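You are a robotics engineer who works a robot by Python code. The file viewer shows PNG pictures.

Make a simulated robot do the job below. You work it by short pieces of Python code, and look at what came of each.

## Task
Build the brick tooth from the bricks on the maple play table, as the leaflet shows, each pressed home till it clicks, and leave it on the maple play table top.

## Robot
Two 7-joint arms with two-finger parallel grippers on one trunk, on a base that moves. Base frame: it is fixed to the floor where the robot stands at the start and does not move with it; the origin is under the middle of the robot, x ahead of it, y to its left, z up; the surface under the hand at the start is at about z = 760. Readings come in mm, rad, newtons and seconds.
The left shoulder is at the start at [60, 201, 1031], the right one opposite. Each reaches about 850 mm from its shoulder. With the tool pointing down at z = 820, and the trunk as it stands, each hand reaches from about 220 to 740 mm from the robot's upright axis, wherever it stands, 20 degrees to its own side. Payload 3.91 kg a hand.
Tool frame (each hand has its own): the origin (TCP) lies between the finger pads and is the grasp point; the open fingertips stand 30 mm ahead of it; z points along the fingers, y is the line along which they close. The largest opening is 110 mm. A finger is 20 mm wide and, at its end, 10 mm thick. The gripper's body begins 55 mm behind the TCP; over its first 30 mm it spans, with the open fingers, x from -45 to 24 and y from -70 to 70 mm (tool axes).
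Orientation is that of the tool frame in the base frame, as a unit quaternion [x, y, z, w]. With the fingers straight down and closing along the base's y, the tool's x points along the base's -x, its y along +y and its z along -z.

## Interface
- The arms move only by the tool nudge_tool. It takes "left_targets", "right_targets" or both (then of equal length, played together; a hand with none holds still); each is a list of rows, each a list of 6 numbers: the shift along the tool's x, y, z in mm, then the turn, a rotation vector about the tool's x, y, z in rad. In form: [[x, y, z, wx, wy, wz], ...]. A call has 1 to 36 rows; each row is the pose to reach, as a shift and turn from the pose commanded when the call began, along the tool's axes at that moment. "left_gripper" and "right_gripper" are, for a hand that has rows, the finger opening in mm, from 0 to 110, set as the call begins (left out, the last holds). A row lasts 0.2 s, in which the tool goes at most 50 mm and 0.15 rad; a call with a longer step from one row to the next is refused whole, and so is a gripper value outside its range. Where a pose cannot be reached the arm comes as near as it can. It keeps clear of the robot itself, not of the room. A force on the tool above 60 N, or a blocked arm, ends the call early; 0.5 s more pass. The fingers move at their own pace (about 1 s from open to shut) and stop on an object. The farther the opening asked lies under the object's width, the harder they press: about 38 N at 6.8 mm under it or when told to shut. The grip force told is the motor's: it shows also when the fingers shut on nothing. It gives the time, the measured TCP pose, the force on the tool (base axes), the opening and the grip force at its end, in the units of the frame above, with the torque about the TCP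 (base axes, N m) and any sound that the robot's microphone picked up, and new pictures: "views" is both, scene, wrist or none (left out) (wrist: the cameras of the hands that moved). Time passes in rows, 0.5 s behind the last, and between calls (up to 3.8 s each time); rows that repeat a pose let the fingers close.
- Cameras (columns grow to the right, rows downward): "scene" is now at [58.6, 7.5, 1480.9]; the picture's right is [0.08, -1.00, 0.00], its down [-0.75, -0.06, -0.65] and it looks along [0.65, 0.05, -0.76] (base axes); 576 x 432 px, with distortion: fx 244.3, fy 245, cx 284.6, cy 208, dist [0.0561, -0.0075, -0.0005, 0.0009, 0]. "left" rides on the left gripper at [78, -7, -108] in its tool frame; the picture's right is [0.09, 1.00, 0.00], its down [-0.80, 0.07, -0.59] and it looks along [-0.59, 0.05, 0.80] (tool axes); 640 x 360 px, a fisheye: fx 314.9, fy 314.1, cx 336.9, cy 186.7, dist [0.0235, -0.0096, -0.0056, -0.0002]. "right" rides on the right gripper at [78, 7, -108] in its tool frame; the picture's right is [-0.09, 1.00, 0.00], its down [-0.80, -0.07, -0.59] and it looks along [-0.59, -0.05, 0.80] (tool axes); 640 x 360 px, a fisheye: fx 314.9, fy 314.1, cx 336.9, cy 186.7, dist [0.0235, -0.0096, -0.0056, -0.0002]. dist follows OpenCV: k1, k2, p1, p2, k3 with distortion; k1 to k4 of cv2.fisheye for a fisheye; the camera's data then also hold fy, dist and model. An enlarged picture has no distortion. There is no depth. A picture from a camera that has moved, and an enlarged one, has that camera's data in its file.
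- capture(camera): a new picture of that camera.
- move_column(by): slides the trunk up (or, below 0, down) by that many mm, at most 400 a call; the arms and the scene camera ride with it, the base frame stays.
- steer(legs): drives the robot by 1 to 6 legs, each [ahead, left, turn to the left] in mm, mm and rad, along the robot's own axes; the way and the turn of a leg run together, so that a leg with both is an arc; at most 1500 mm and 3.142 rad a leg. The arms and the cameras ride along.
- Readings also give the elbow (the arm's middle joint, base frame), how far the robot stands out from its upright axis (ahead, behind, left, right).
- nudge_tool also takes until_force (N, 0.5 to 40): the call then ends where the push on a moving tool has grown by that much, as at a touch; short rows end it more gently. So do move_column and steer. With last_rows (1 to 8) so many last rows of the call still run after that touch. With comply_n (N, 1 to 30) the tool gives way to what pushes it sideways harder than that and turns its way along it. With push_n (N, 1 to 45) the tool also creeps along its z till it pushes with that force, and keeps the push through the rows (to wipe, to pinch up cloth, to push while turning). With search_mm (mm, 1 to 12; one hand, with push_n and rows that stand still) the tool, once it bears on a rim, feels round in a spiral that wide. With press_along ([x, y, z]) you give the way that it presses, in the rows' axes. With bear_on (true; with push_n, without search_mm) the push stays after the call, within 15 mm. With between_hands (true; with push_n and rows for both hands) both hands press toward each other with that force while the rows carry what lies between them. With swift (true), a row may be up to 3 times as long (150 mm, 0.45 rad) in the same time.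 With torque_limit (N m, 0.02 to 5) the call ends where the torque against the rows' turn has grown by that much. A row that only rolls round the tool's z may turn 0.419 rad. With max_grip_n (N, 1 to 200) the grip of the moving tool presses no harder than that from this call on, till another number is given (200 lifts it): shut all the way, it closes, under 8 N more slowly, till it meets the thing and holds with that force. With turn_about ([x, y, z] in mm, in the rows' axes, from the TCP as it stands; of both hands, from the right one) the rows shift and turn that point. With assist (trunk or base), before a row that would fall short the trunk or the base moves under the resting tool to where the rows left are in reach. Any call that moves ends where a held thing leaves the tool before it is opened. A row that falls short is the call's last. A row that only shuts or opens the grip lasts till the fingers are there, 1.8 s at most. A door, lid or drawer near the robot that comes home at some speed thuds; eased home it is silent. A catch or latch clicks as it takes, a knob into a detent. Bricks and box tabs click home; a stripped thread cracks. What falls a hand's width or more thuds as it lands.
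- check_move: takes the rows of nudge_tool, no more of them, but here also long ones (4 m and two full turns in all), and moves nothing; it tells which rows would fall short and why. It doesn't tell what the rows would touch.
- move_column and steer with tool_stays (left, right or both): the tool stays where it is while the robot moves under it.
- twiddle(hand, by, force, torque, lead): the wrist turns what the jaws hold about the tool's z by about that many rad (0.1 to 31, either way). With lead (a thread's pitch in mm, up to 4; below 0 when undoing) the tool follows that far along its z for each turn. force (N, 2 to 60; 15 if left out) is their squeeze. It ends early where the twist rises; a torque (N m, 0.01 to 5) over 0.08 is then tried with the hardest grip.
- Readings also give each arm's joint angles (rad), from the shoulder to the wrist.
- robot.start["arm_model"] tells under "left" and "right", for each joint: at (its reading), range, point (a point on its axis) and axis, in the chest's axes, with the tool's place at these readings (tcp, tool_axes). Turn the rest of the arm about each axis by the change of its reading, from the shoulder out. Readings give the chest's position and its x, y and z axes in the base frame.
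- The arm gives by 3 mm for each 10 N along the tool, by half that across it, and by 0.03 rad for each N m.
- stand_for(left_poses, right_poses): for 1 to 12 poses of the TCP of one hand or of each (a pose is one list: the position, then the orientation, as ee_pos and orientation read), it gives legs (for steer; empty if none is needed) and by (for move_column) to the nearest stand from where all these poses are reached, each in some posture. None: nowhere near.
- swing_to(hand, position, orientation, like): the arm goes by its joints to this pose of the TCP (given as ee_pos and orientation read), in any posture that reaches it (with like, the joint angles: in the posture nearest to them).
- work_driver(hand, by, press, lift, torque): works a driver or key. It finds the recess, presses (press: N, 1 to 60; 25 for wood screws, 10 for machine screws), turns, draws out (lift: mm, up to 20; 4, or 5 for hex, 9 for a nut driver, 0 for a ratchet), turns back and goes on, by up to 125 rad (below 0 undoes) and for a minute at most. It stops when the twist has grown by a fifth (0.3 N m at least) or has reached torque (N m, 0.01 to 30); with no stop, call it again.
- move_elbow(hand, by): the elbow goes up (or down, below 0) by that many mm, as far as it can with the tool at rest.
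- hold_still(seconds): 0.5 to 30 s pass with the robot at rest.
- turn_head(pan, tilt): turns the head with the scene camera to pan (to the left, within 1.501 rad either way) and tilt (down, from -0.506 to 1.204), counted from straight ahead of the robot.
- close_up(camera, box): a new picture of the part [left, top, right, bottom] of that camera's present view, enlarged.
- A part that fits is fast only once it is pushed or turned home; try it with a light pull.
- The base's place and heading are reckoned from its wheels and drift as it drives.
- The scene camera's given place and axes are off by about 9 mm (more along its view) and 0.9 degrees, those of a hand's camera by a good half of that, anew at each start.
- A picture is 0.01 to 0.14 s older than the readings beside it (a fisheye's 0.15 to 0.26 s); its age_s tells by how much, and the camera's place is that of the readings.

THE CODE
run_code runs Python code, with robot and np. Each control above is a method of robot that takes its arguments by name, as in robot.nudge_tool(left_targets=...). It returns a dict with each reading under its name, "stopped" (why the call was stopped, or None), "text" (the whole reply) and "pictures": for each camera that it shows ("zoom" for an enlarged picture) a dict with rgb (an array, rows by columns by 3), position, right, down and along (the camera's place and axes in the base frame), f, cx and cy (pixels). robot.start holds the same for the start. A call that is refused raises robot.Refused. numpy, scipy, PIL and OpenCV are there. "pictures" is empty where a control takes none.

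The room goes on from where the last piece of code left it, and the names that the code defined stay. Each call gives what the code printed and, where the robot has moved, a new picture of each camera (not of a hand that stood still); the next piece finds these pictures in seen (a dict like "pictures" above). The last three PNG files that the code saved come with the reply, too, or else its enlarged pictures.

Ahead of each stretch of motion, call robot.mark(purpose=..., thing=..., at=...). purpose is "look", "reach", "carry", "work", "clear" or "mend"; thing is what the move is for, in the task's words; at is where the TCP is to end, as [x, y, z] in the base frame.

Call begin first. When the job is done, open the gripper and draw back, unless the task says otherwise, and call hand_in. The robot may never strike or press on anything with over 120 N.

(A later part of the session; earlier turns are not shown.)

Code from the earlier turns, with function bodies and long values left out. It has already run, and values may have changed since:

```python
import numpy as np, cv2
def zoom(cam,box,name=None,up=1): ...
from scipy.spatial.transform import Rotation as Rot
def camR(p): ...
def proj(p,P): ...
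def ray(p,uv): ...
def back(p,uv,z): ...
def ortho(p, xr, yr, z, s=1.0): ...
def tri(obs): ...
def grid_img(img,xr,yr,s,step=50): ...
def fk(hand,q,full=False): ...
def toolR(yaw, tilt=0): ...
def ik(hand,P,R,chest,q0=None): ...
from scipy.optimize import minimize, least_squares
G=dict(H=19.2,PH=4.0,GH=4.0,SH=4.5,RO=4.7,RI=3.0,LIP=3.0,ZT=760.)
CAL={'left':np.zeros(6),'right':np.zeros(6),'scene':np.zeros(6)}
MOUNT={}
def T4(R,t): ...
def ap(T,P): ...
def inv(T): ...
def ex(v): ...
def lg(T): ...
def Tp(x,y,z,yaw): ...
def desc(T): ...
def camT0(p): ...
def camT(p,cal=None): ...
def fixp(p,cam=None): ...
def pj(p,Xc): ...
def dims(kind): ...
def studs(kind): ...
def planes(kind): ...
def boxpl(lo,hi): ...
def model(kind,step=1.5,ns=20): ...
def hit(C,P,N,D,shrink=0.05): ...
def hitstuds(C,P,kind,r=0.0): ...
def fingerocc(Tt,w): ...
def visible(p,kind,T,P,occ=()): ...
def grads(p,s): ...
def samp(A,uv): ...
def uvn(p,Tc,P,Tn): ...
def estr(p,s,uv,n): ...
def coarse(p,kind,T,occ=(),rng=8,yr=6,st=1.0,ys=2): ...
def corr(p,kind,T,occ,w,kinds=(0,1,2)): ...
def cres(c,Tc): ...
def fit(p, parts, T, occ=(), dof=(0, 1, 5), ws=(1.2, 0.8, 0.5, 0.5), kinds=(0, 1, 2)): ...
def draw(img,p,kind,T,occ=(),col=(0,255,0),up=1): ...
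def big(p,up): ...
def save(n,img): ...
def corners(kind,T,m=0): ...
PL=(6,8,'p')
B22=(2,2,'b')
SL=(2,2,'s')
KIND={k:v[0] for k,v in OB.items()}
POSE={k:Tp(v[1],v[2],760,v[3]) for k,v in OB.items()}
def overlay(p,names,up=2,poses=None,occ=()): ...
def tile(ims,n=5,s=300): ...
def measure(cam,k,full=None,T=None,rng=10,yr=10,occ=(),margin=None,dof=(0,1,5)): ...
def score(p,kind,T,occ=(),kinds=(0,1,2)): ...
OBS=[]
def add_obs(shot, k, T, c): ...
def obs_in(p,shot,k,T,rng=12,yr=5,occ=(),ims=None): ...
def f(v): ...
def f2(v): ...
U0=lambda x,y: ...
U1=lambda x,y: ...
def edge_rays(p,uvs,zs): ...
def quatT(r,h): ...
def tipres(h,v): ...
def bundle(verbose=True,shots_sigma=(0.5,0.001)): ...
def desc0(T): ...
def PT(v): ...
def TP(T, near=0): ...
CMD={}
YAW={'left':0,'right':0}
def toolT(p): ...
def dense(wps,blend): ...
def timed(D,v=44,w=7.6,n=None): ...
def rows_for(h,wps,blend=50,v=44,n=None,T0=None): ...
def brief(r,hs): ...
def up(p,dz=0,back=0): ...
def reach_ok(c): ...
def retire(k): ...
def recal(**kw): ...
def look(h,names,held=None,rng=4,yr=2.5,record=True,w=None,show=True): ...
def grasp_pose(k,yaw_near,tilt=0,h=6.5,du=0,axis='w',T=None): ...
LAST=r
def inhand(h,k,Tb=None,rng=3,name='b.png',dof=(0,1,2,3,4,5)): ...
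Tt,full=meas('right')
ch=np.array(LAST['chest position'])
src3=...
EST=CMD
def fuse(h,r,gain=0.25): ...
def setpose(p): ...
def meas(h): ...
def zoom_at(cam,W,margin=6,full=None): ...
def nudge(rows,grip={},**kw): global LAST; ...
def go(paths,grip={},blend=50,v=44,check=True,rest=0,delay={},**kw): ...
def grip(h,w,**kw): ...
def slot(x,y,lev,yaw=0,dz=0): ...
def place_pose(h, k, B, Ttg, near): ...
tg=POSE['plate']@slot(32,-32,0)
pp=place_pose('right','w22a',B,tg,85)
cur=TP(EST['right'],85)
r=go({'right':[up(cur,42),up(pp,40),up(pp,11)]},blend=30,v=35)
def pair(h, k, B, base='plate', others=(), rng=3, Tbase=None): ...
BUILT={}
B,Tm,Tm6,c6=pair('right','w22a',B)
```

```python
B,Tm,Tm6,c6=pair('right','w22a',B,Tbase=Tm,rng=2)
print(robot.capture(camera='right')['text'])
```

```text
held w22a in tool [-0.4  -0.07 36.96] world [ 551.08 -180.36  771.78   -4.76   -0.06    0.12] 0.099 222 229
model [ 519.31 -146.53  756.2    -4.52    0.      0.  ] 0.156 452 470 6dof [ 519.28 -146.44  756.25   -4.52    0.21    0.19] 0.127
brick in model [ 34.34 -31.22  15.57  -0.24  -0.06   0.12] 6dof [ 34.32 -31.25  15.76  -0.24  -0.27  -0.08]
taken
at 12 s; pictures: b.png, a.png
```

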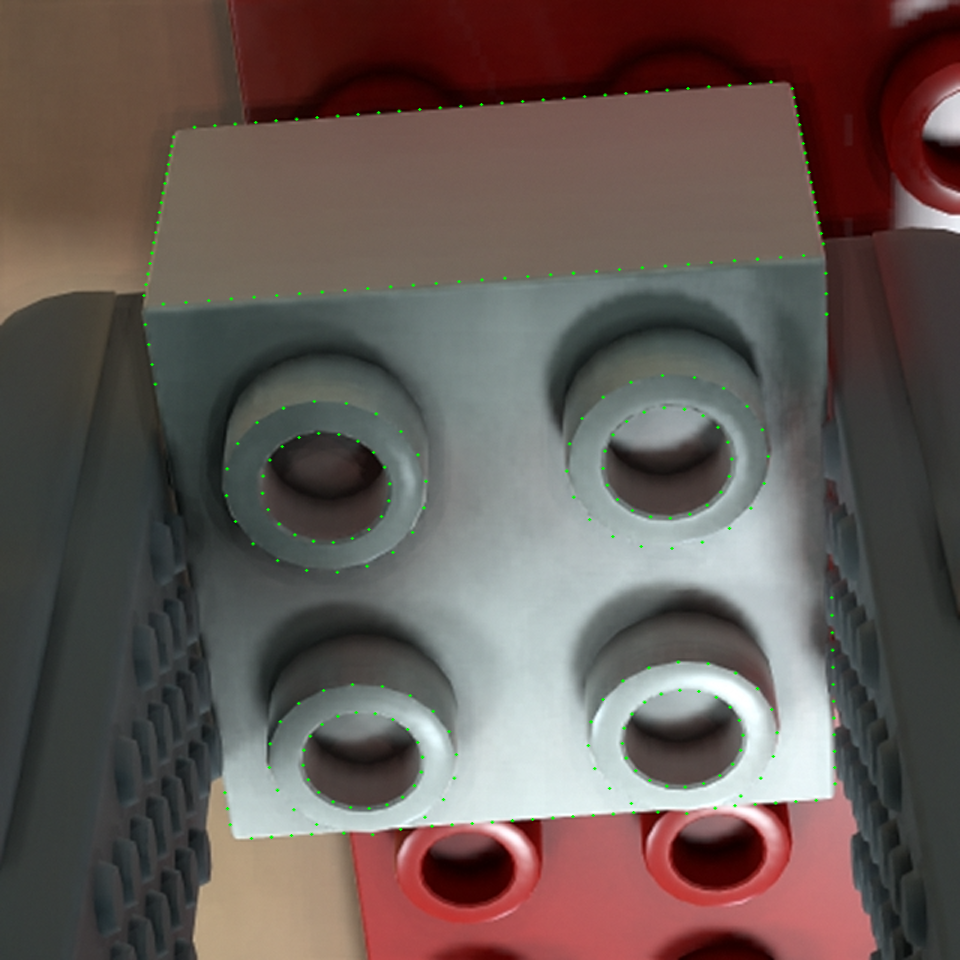

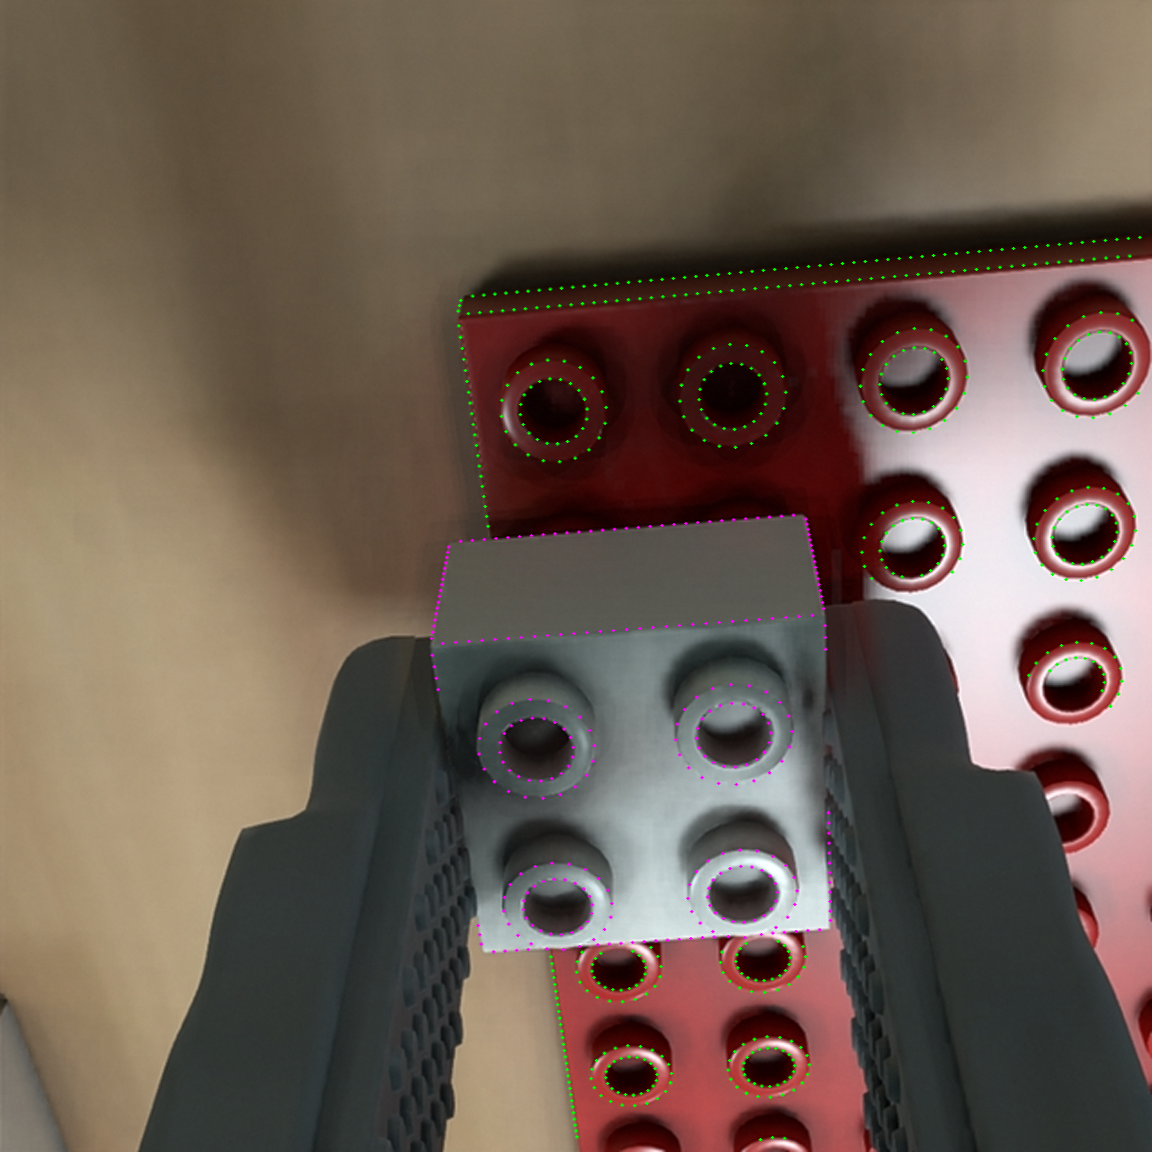

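```python
POSE['plate']=Tm
tg=Tm@slot(32,-32,0); pp=place_pose('right','w22a',B,tg,85)
robot.mark(purpose='carry',thing='white 2x2 brick',at=pp[:3].round(1).tolist())
def short(h,poses,grip={},**kw): return nudge({h:[lg(inv(EST[h])@PT(p)) for p in poses]},grip,**kw)
r=short('right',[up(pp,8),up(pp,6),up(pp,6)])
B,Tm,Tm6,c6=pair('right','w22a',B,Tbase=Tm,rng=2)
```

```text
right pos [548.2, -181.1, 804.7] F [0.6, 0.3, -0.3] M [-0.01, -0.01, 0.02] w 30.8 gf 38.3 elbow [448.8, -321.7, 1269.5] q [0.309, 0.613, 0.297, 2.243, -1.126, 0.581, -0.525]
t 13.2 stopped None ["right joints allow a turn about the tool's z of: [5.585, -2.618]"]
  reading-est right [-0.25  1.03  0.55] [ 0.16  0.11 -0.17]
held w22a in tool [-0.41 -0.08 36.97] world [ 548.66 -180.71  767.34   -4.51   -0.1     0.07] 0.096 219 229
model [ 519.42 -146.48  757.11   -4.78    0.      0.  ] 0.166 450 457 6dof [ 519.39 -146.48  757.22   -4.77    0.19    0.08] 0.132
brick in model [ 31.98 -31.67  10.23   0.27  -0.1    0.07] 6dof [ 31.97 -31.66  10.27   0.26  -0.3   -0.01]
at 13 s; pictures: scene, right, b.png, a.png
```

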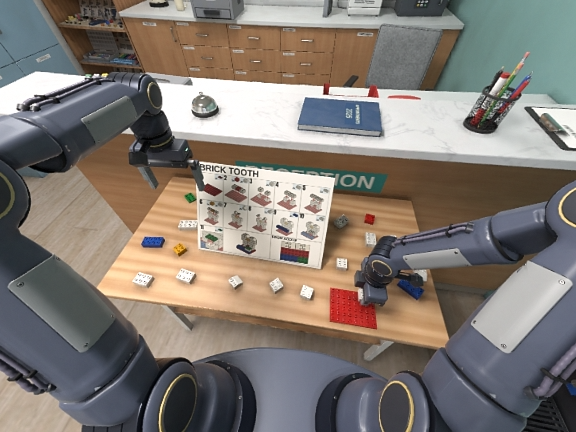

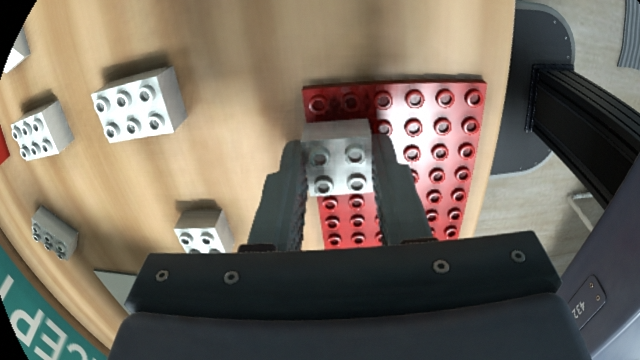

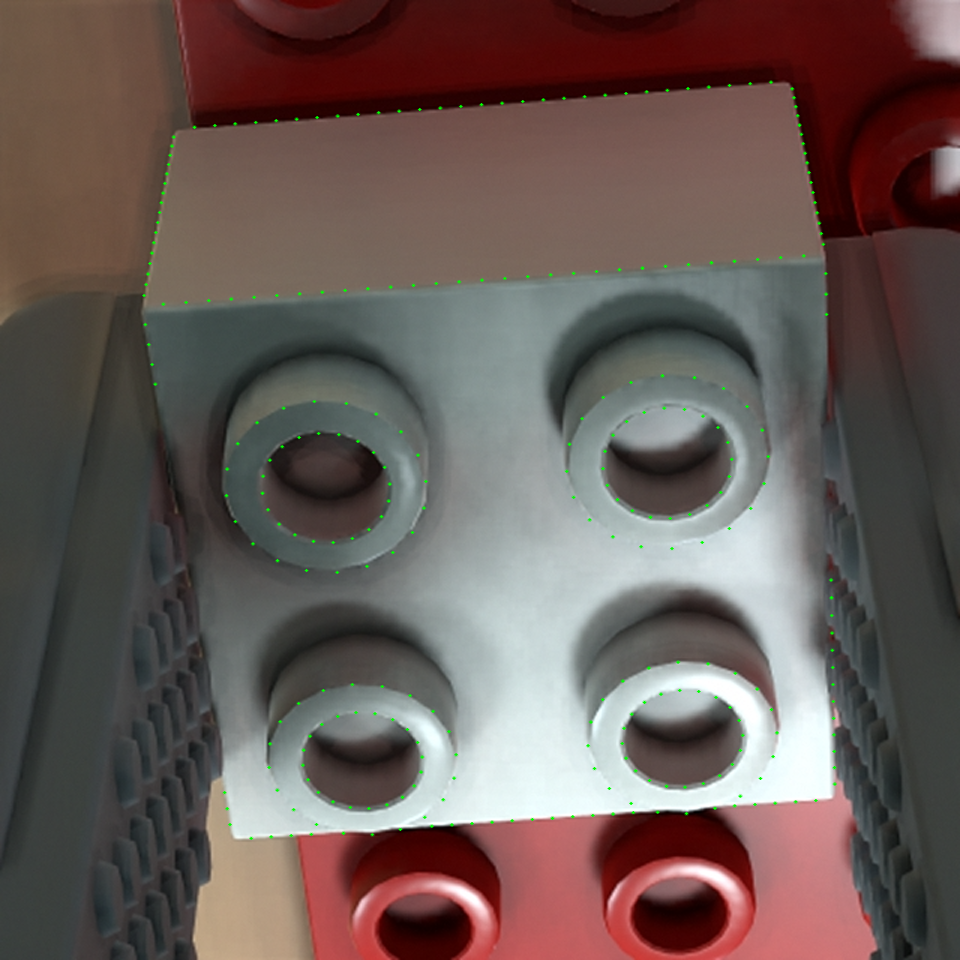

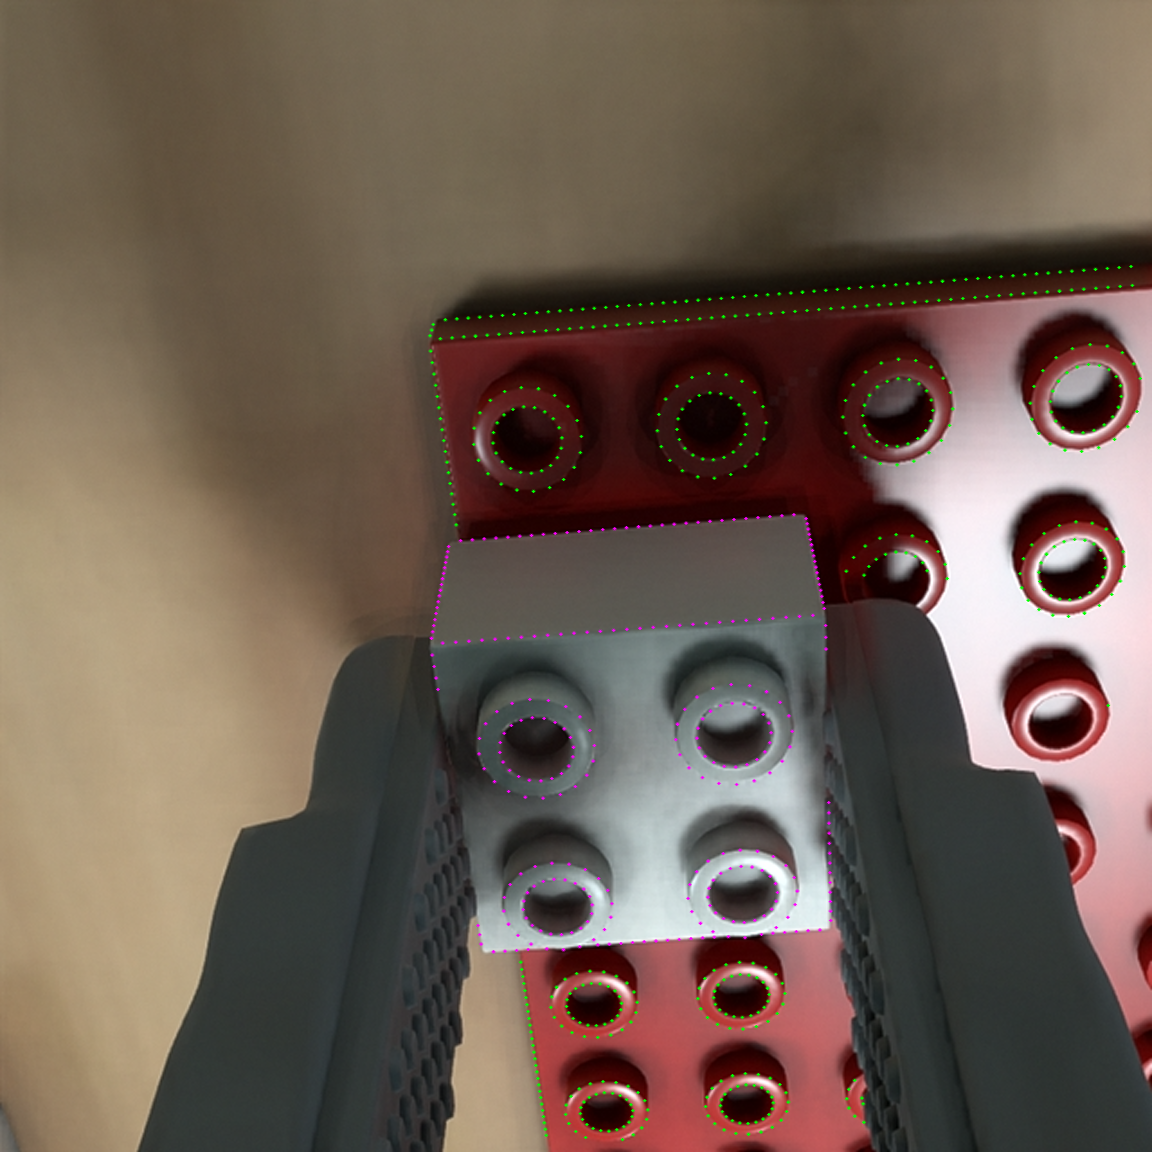

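```python
POSE['plate']=Tm
tg=Tm@slot(32,-32,0); pp=place_pose('right','w22a',B,tg,85)
robot.mark(purpose='work',thing='white 2x2 brick',at=pp[:3].round(1).tolist())
r=short('right',[up(pp,z) for z in (4.6,2.5,0.5,-1.5,-3.5,-5.5,-7.5)],until_force=30)
print(r['text'])
B,Tm,Tm6,c6=pair('right','w22a',B,Tbase=Tm,rng=4)
```

```text
right pos [548.5, -182.0, 800.6] F [1.7, 0.1, 3.3] M [0.0, 0.19, 0.03] w 30.7 gf 38.2 elbow [450.9, -320.7, 1266.3] q [0.307, 0.627, 0.29, 2.231, -1.122, 0.583, -0.529]
t 15.4 stopped stopped in row 7 (right hand): the force on the tool changed by as much as was asked; the commanded pose now lies on the row's line, as far along as the tool got ["right joints allow a turn about the tool's z of: [5.585, -2.618]", "stopped in row 7 (right hand): the force on the tool changed by as much as was asked; the commanded pose now lies on the row's line, as far along as the tool got"]
  reading-est right [0.94 0.09 8.63] [-0.45  0.07 -0.1 ]
time_s: 15.4
left_ee_pos: [687.6, 334.3, 1078.6]
left_orientation: [0.0, 1.0, 0.0, -0.001]
left_force: [-0.7, -0.1, 0.6]
left_wrist_torque: [0.0, 0.01, 0.0]
left_gripper_width: 109.9
left_gripper_force: 0.2
left_joint angles: [0.016, 0.344, -0.009, 1.368, -0.351, 1.429, 0.024]
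left_elbow: [377.2, 341.7, 1329.0]
right_ee_pos: [548.5, -182.0, 800.6]
right_orientation: [-0.681, 0.733, 0.002, -0.002]
right_force: [1.7, 0.1, 3.3]
right_wrist_torque: [0.0, 0.19, 0.03]
right_gripper_width: 30.7
right_gripper_force: 38.2
right_joint angles: [0.307, 0.627, 0.29, 2.231, -1.122, 0.583, -0.529]
right_elbow: [450.9, -320.7, 1266.3]
right joints allow a turn about the tool's z of: [5.585, -2.618]
trunk travel left (down, up): [-475.0, 115.0]
robot x, y, heading: [199.7, 27.9, 0.003]
stands out: [530.0, 287.0, 375.0, 423.0]
chest position: [204.5, 28.9, 1030.7]
chest axes: [[1.0, 0.0004, -0.0017], [-0.0004, 1.0, -0.0001], [0.0017, 0.0001, 1.0]]
head pan, tilt: [0.082, 0.857]
stopped in row 7 (right hand): the force on the tool changed by as much as was asked; the commanded pose now lies on the row's line, as far along as the tool got
held w22a in tool [-0.4  -0.09 36.99] world [ 549.31 -180.97  763.21   -4.69    0.29   -0.06] 0.094 222 229
model [ 519.7  -147.36  758.56   -4.4     0.      0.  ] 0.163 389 404 6dof [ 519.7  -147.31  758.57   -4.41    0.06    0.13] 0.119
brick in model [ 32.09 -31.24   4.66  -0.29   0.29  -0.06] 6dof [ 32.1  -31.28   4.75  -0.28   0.23  -0.19]
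at 15 s; pictures: scene, right, b.png, a.png
```

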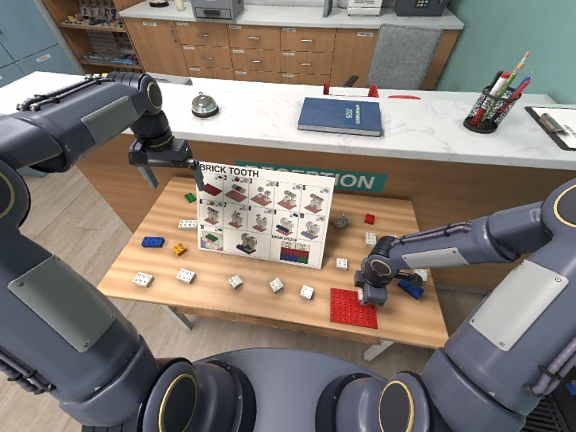

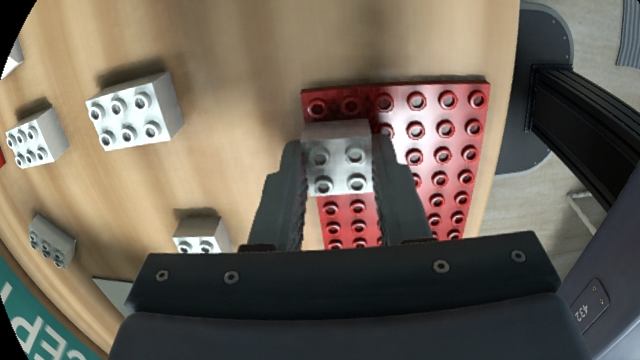

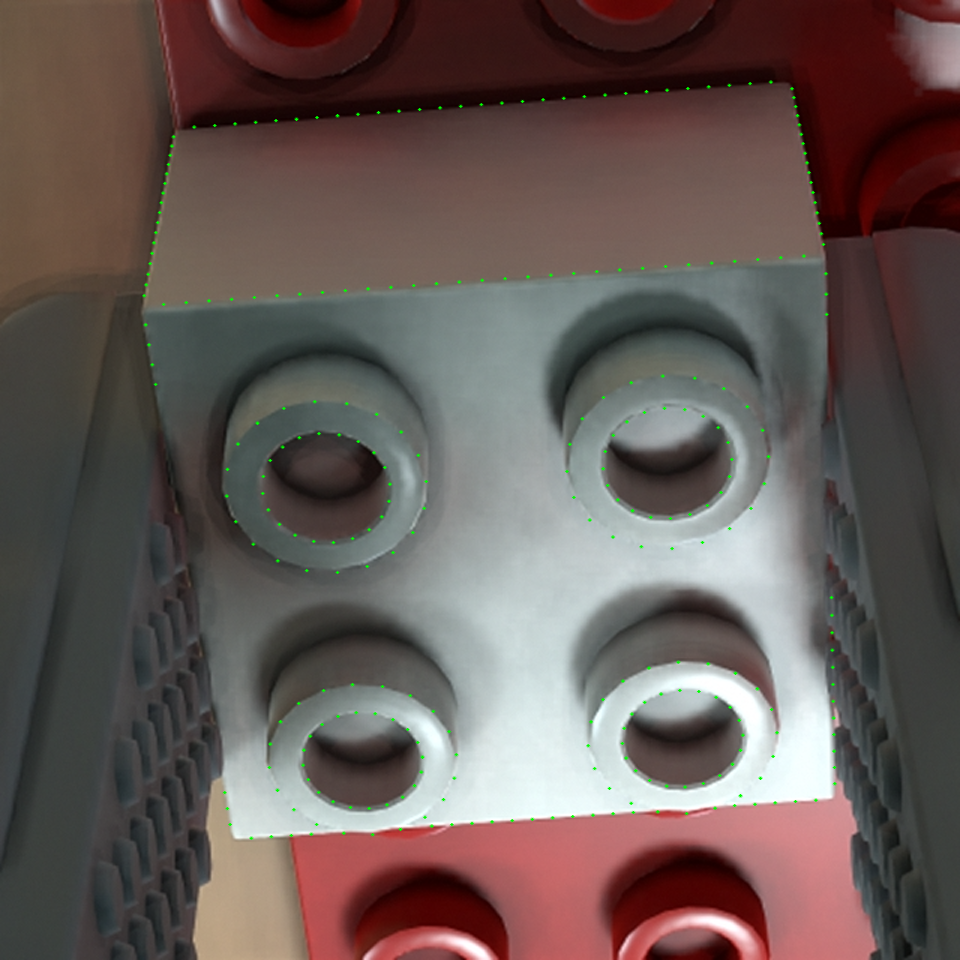

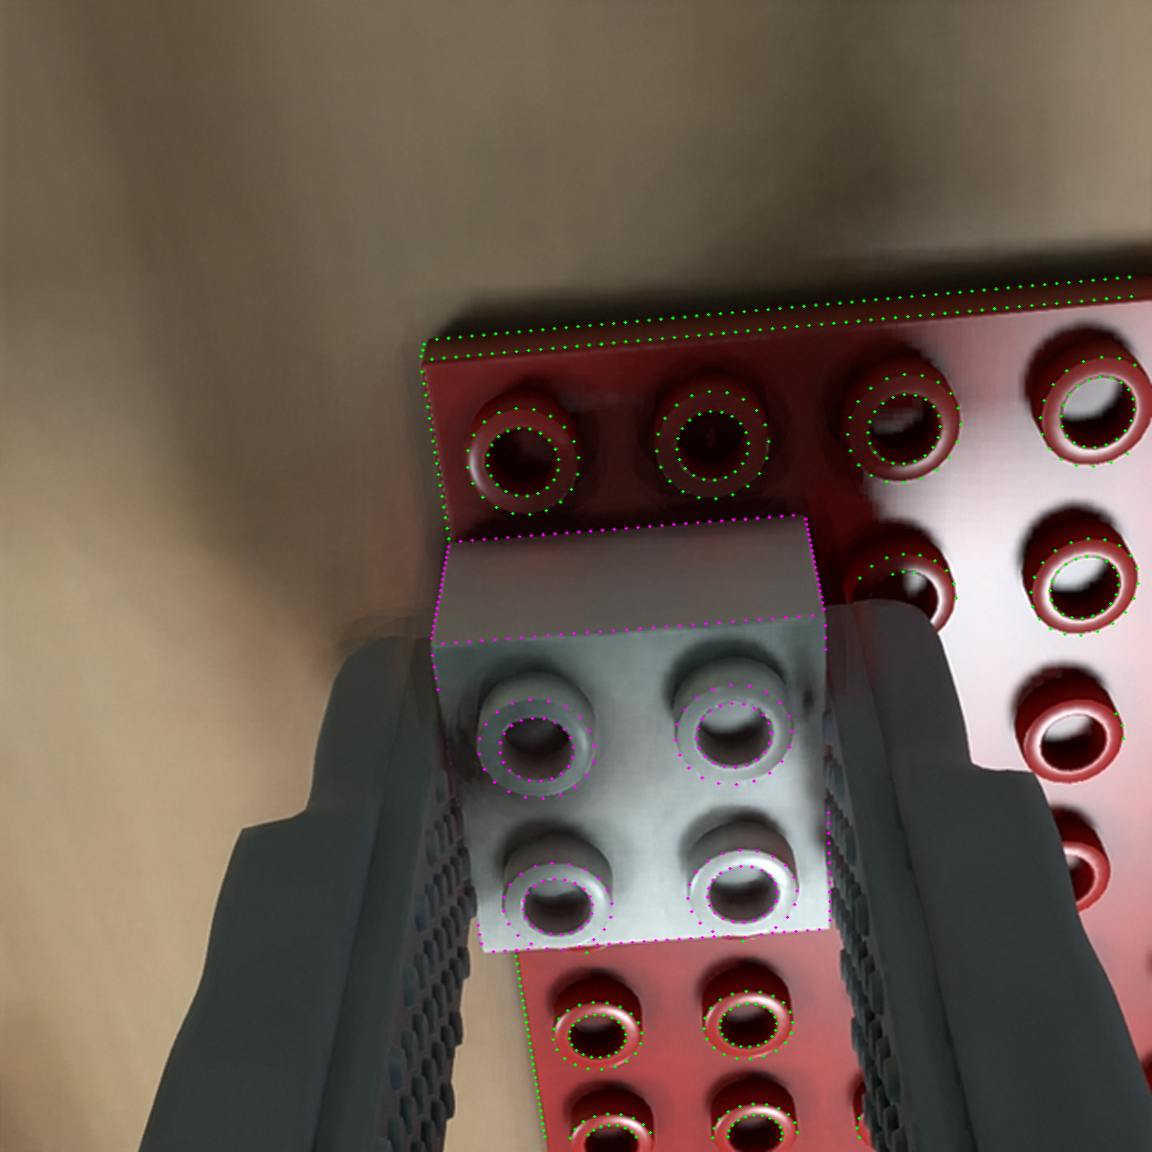

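```python
Tt,full=meas('right'); Th=Tt@B
ph=zoom_at('right',corners(B22,Th,2),2,full)
occ=fingerocc(Tt,31.8)
def shapefit(p,kind,T,occ,ws=(0.5,0.3)):
    Ci=inv(camT(p)); c=corr(p,kind,T,occ,0.45); P0=c['P'].copy(); K=c['K']; S=studs(kind); a,b,H=dims(kind)
    ctr=S[np.linalg.norm(P0[:,None,:2]-S[None],axis=2).argmin(1)]
    def f(x):
        P=P0.copy()
        for k,dr in((1,x[6]),(2,x[7])):
            m=K==k; d=P0[m,:2]-ctr[m]; P[m,:2]+=d/np.linalg.norm(d,axis=1,keepdims=True)*dr; P[m,2]+=x[8]
        m=K==0; P[m,0]*=1+x[9]/a; P[m,1]*=1+x[9]/b; P[m&(P0[:,2]<H-0.01),2]-=x[10]*(1-P0[m&(P0[:,2]<H-0.01),2]/H)
        return np.r_[cres(dict(c,P=P),Ci@T@ex(x[:6])),0.02*x[6:]]
    s=least_squares(f,np.zeros(11),loss='soft_l1',f_scale=0.05,x_scale=[1,1,1,.03,.03,.03,1,1,1,1,1])
    sd=0.06*np.sqrt(np.diag(np.linalg.inv(s.jac.T@s.jac)))
    print(desc(T@ex(s.x[:6])),'dRO,dRI,dSH,da,dH',s.x[6:],'sd',sd,np.sqrt(np.mean(s.fun**2)).round(3)); return T@ex(s.x[:6])
T1=shapefit(ph,B22,Th,occ)
pw=zoom_at('right',ap(Tm,[(48,-64,5),(-48,-64,5),(-48,20,5),(48,20,5)]),2,full)
T2=shapefit(pw,PL,Tm6,occ+[(Th,planes(B22),B22)])
print(desc(inv(T2)@T1))
fullS=robot.capture(camera='scene')['pictures']['scene']
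ps=zoom_at('scene',corners(B22,Th,12),2,fullS); save('a.png',big(ps,1.5))
pz2=zoom_at('right',ap(Th,[(20,-24,0),(8,-10,0),(20,-10,10),(8,-24,10)]),2,full); im=np.clip((pz2['rgb']/255.)**0.55*255,0,255).astype(np.uint8); save('b.png',im)
pz2=zoom_at('right',ap(Th,[(20,-30,0),(-20,-10,0),(20,-10,10),(-20,-30,10)]),2,full); im=np.clip((pz2['rgb']/255.)**0.55*255,0,255).astype(np.uint8); save('c.png',im)
```

```text
[ 549.18 -181.75  764.39   -4.63    0.36   -0.47] dRO,dRI,dSH,da,dH [-0.07 -0.02 -0.34 -0.14  0.36] sd [0.03 0.1  0.13 0.   0.   0.   0.01 0.01 0.03 0.02 3.01] 0.106
[ 519.73 -147.42  759.2    -4.41    0.03    0.09] dRO,dRI,dSH,da,dH [-0.07 -0.01 -0.52 -0.17  0.06] sd [0.01 0.01 0.03 0.   0.   0.   0.   0.   0.02 0.01 2.99] 0.103
[ 32.01 -31.95   5.26  -0.22   0.33  -0.56]
at 15 s; pictures: a.png, b.png, c.png
```

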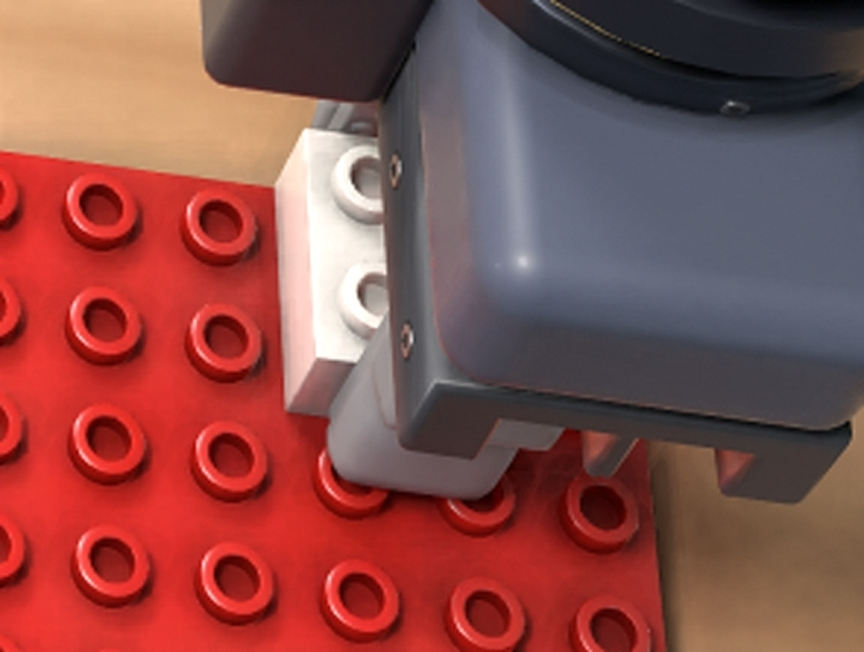

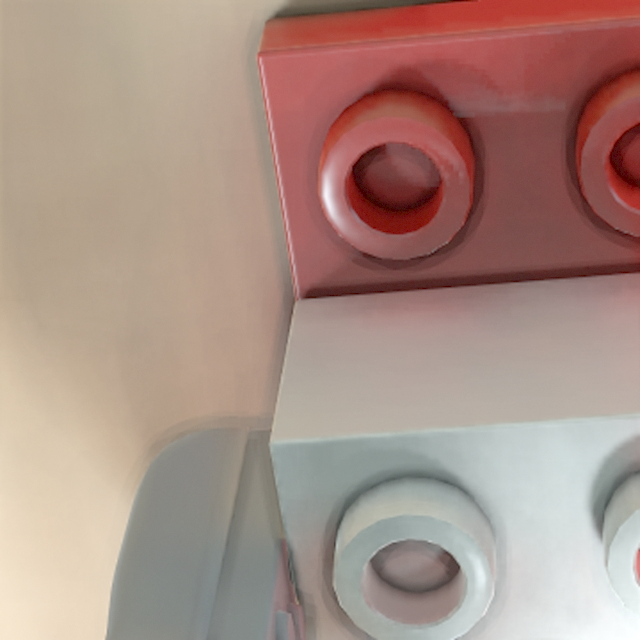

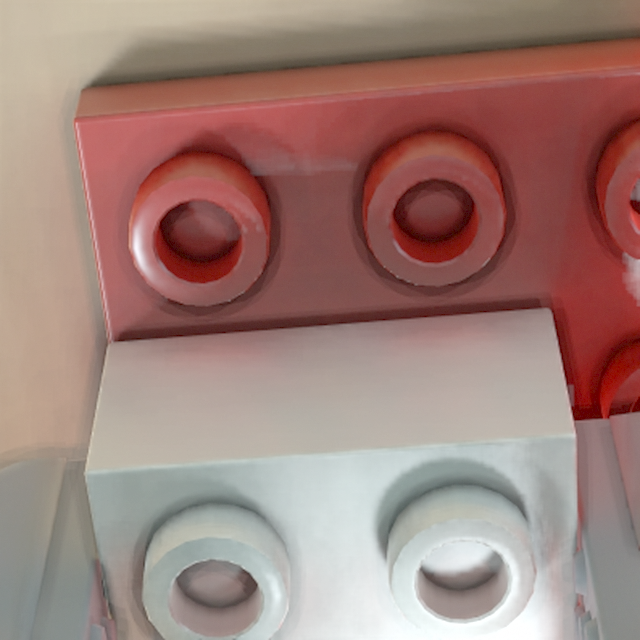

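```python
print([k for k in LAST.keys()])
G.update(RO=4.64,RI=2.98,SH=4.05)
def dims(kind):
    nx,ny,k=kind
    H={'b':G['H'],'s':G['H'],'p':G['PH'],'g':G['GH']}[k]
    return nx*8-0.24,ny*8-0.24,H
robot.mark(purpose='work',thing='white 2x2 brick',at=pp[:3].round(1).tolist())
r=nudge({'right':[[0]*6]*6},push_n=38)
print(r['text'])
B,Tm,Tm6,c6=pair('right','w22a',B,Tbase=Tm,rng=4)
```

```text
['stopped', 'text', 'time_s', 'left_ee_pos', 'left_orientation', 'left_force', 'left_wrist_torque', 'left_gripper_width', 'left_gripper_force', 'left_joint angles', 'left_elbow', 'right_ee_pos', 'right_orientation', 'right_force', 'right_wrist_torque', 'right_gripper_width', 'right_gripper_force', 'right_joint angles', 'right_elbow', "right joints allow a turn about the tool's z of", 'trunk travel left (down, up)', 'robot x, y, heading', 'stands out', 'chest position', 'chest axes', 'head pan, tilt', 'stopped in row 7 (right hand)', 'pictures']
right pos [548.6, -181.9, 800.4] F [1.1, -5.9, 36.6] M [-0.01, 0.56, 0.0] w 30.7 gf 37.8 elbow [451.9, -321.6, 1267.0] q [0.307, 0.634, 0.29, 2.222, -1.112, 0.593, -0.538]
t 16.7 stopped None ["right joints allow a turn about the tool's z of: [5.585, -2.618]"]
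  reading-est right [ 0.03 -0.13 -0.41] [-0.28  0.23 -0.04]
time_s: 16.7
left_ee_pos: [687.1, 334.5, 1077.8]
left_orientation: [0.0, 1.0, 0.0, -0.001]
left_force: [-0.4, -0.1, -0.6]
left_mean force: [-0.05, 0.44, -0.09]
left_wrist_torque: [0.0, -0.06, -0.01]
left_gripper_width: 109.9
left_gripper_force: 0.1
left_joint angles: [0.017, 0.349, -0.01, 1.368, -0.351, 1.426, 0.024]
left_elbow: [377.1, 339.8, 1329.5]
right_ee_pos: [548.6, -181.9, 800.4]
right_orientation: [-0.681, 0.732, 0.002, -0.005]
right_force: [1.1, -5.9, 36.6]
right_mean force: [1.37, -4.84, 32.26]
right_wrist_torque: [-0.01, 0.56, 0.0]
right_gripper_width: 30.7
right_gripper_force: 37.8
right_joint angles: [0.307, 0.634, 0.29, 2.222, -1.112, 0.593, -0.538]
right_elbow: [451.9, -321.6, 1267.0]
right joints allow a turn about the tool's z of: [5.585, -2.618]
trunk travel left (down, up): [-475.0, 115.0]
robot x, y, heading: [199.6, 27.8, 0.003]
stands out: [530.0, 287.0, 375.0, 422.0]
chest position: [203.1, 28.5, 1028.6]
chest axes: [[1.0, 0.0002, -0.0006], [-0.0002, 1.0, -0.0004], [0.0006, 0.0004, 1.0]]
head pan, tilt: [0.082, 0.857]
held w22a in tool [ 0.39 -0.03 35.75] world [ 549.04 -182.03  764.05   -4.57    0.58   -0.77] 0.089 239 246
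model [ 519.6  -147.64  758.71   -4.41    0.      0.  ] 0.117 403 409 6dof [ 519.61 -147.64  758.68   -4.41   -0.06   -0.01] 0.105
brick in model [ 31.99 -32.02   5.33  -0.17   0.58  -0.77] 6dof [ 31.99 -32.02   5.33  -0.16   0.64  -0.76]
at 17 s; pictures: scene, b.png, a.png
```

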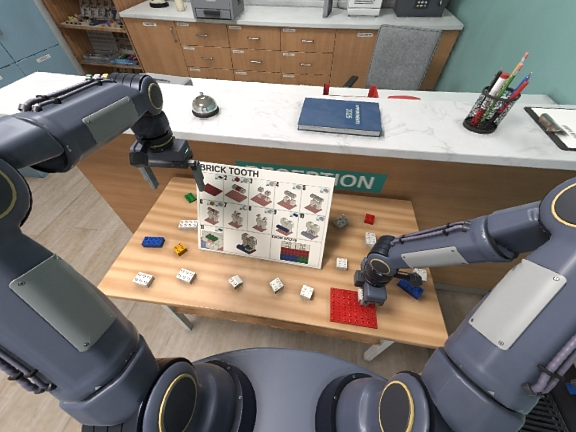

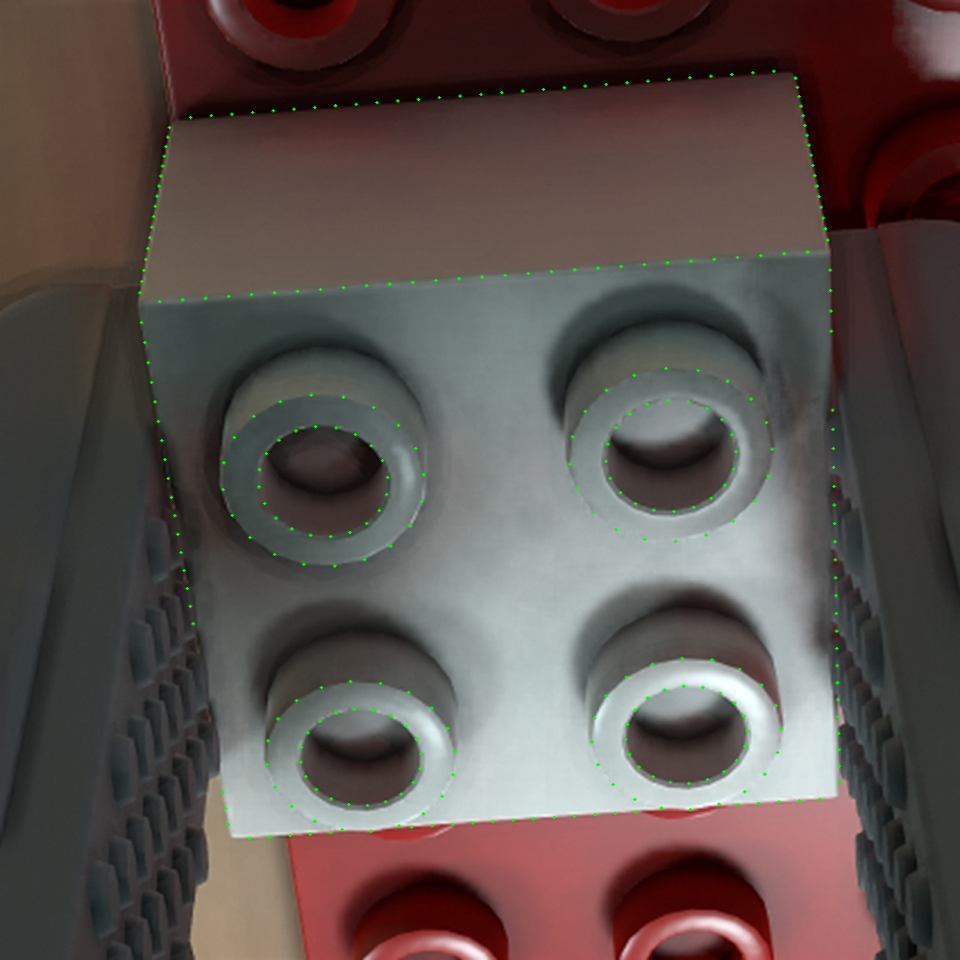

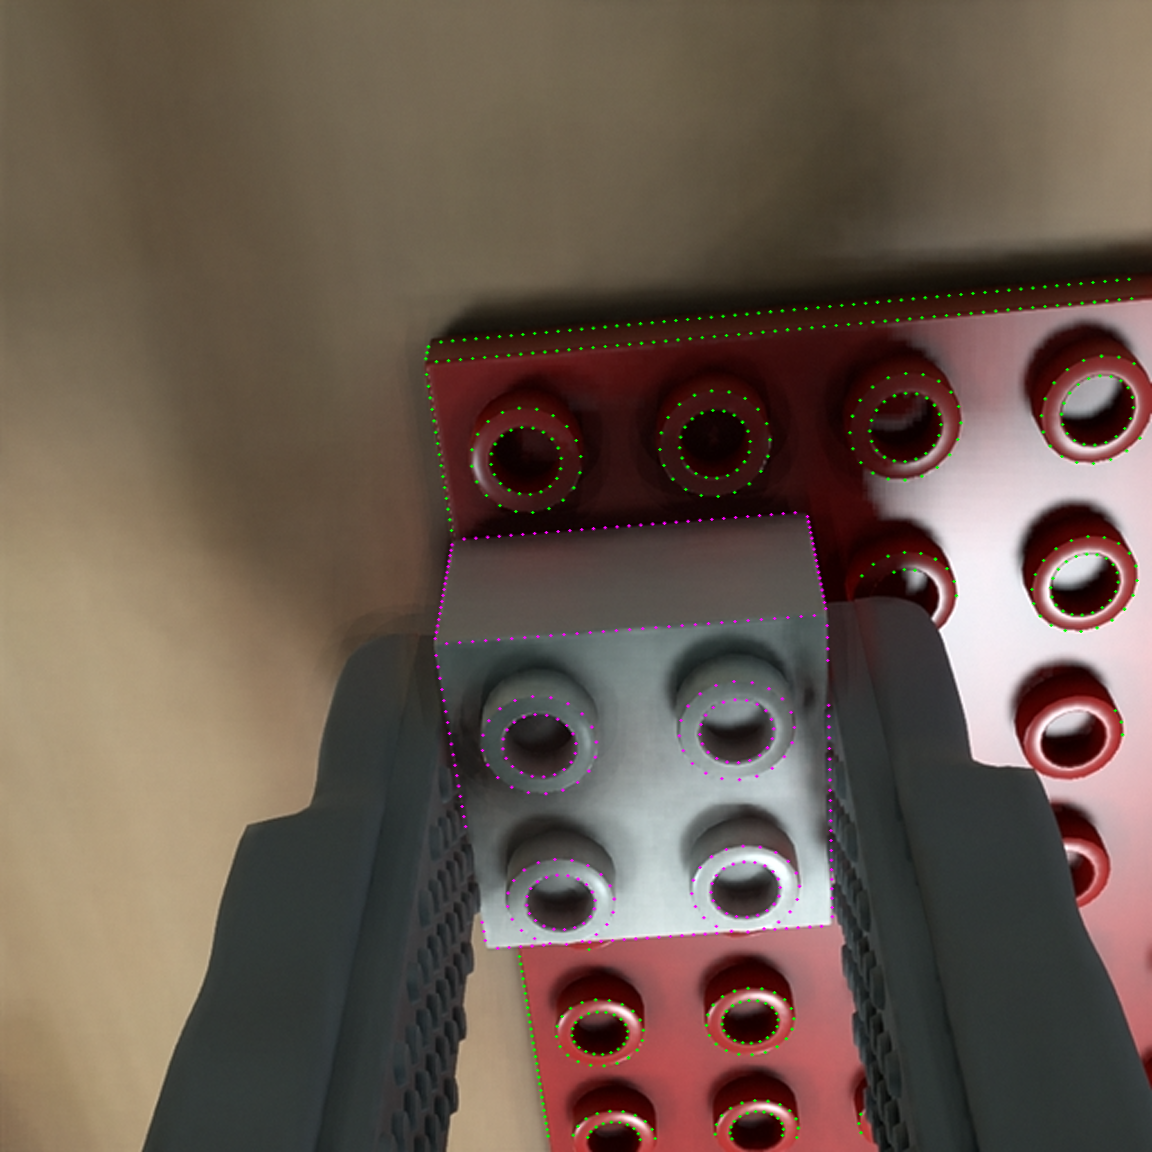

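```python
robot.mark(purpose='work',thing='white 2x2 brick',at=up(pp,3)[:3].round(1).tolist())
r=nudge({'right':[[0,0,-1.5,0,0,0],[0,0,-3,0,0,0],[0,0,-3,0,0,0],[0,0,-3,0,0,0]]})
print(r['text'])
B,Tm,Tm6,c6=pair('right','w22a',B,Tbase=Tm,rng=3)
```

```text
right pos [548.6, -181.9, 800.4] F [2.0, -4.7, 24.9] M [-0.07, 0.56, 0.0] w 30.7 gf 38.1 elbow [454.1, -322.9, 1267.1] q [0.307, 0.632, 0.29, 2.224, -1.112, 0.592, -0.538]
t 17.6 stopped None ["right joints allow a turn about the tool's z of: [5.585, -2.618]"]
  reading-est right [-0.05 -0.04 -2.98] [-0.01 -0.01 -0.  ]
time_s: 17.6
left_ee_pos: [687.3, 334.5, 1078.3]
left_orientation: [0.0, 1.0, 0.0, -0.001]
left_force: [-0.5, 0.0, 0.0]
left_mean force: [0.24, -0.16, 0.06]
left_wrist_torque: [-0.02, 0.02, -0.01]
left_gripper_width: 109.9
left_gripper_force: 0.1
left_joint angles: [0.017, 0.347, -0.01, 1.367, -0.351, 1.428, 0.024]
left_elbow: [377.1, 339.8, 1329.5]
right_ee_pos: [548.6, -181.9, 800.4]
right_orientation: [-0.681, 0.732, 0.002, -0.005]
right_force: [2.0, -4.7, 24.9]
right_mean force: [1.53, -4.33, 26.76]
right_wrist_torque: [-0.07, 0.56, 0.0]
right_gripper_width: 30.7
right_gripper_force: 38.1
right_joint angles: [0.307, 0.632, 0.29, 2.224, -1.112, 0.592, -0.538]
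right_elbow: [454.1, -322.9, 1267.1]
right joints allow a turn about the tool's z of: [5.585, -2.618]
trunk travel left (down, up): [-475.0, 115.0]
robot x, y, heading: [199.6, 27.9, 0.003]
stands out: [530.0, 287.0, 375.0, 423.0]
chest position: [203.5, 28.5, 1028.5]
chest axes: [[1.0, 0.0003, -0.0011], [-0.0003, 1.0, -0.0003], [0.0011, 0.0003, 1.0]]
head pan, tilt: [0.082, 0.857]
held w22a in tool [ 0.42 -0.01 35.71] world [ 549.04 -182.05  766.34   -4.56    0.62   -0.8 ] 0.091 241 246
model [ 519.65 -147.63  760.87   -4.4     0.      0.  ] 0.113 397 406 6dof [ 519.66 -147.63  760.85   -4.41   -0.06   -0.03] 0.104
brick in model [ 31.95 -32.07   5.47  -0.15   0.62  -0.8 ] 6dof [ 31.94 -32.06   5.44  -0.15   0.69  -0.77]
at 18 s; pictures: scene, b.png, a.png
```

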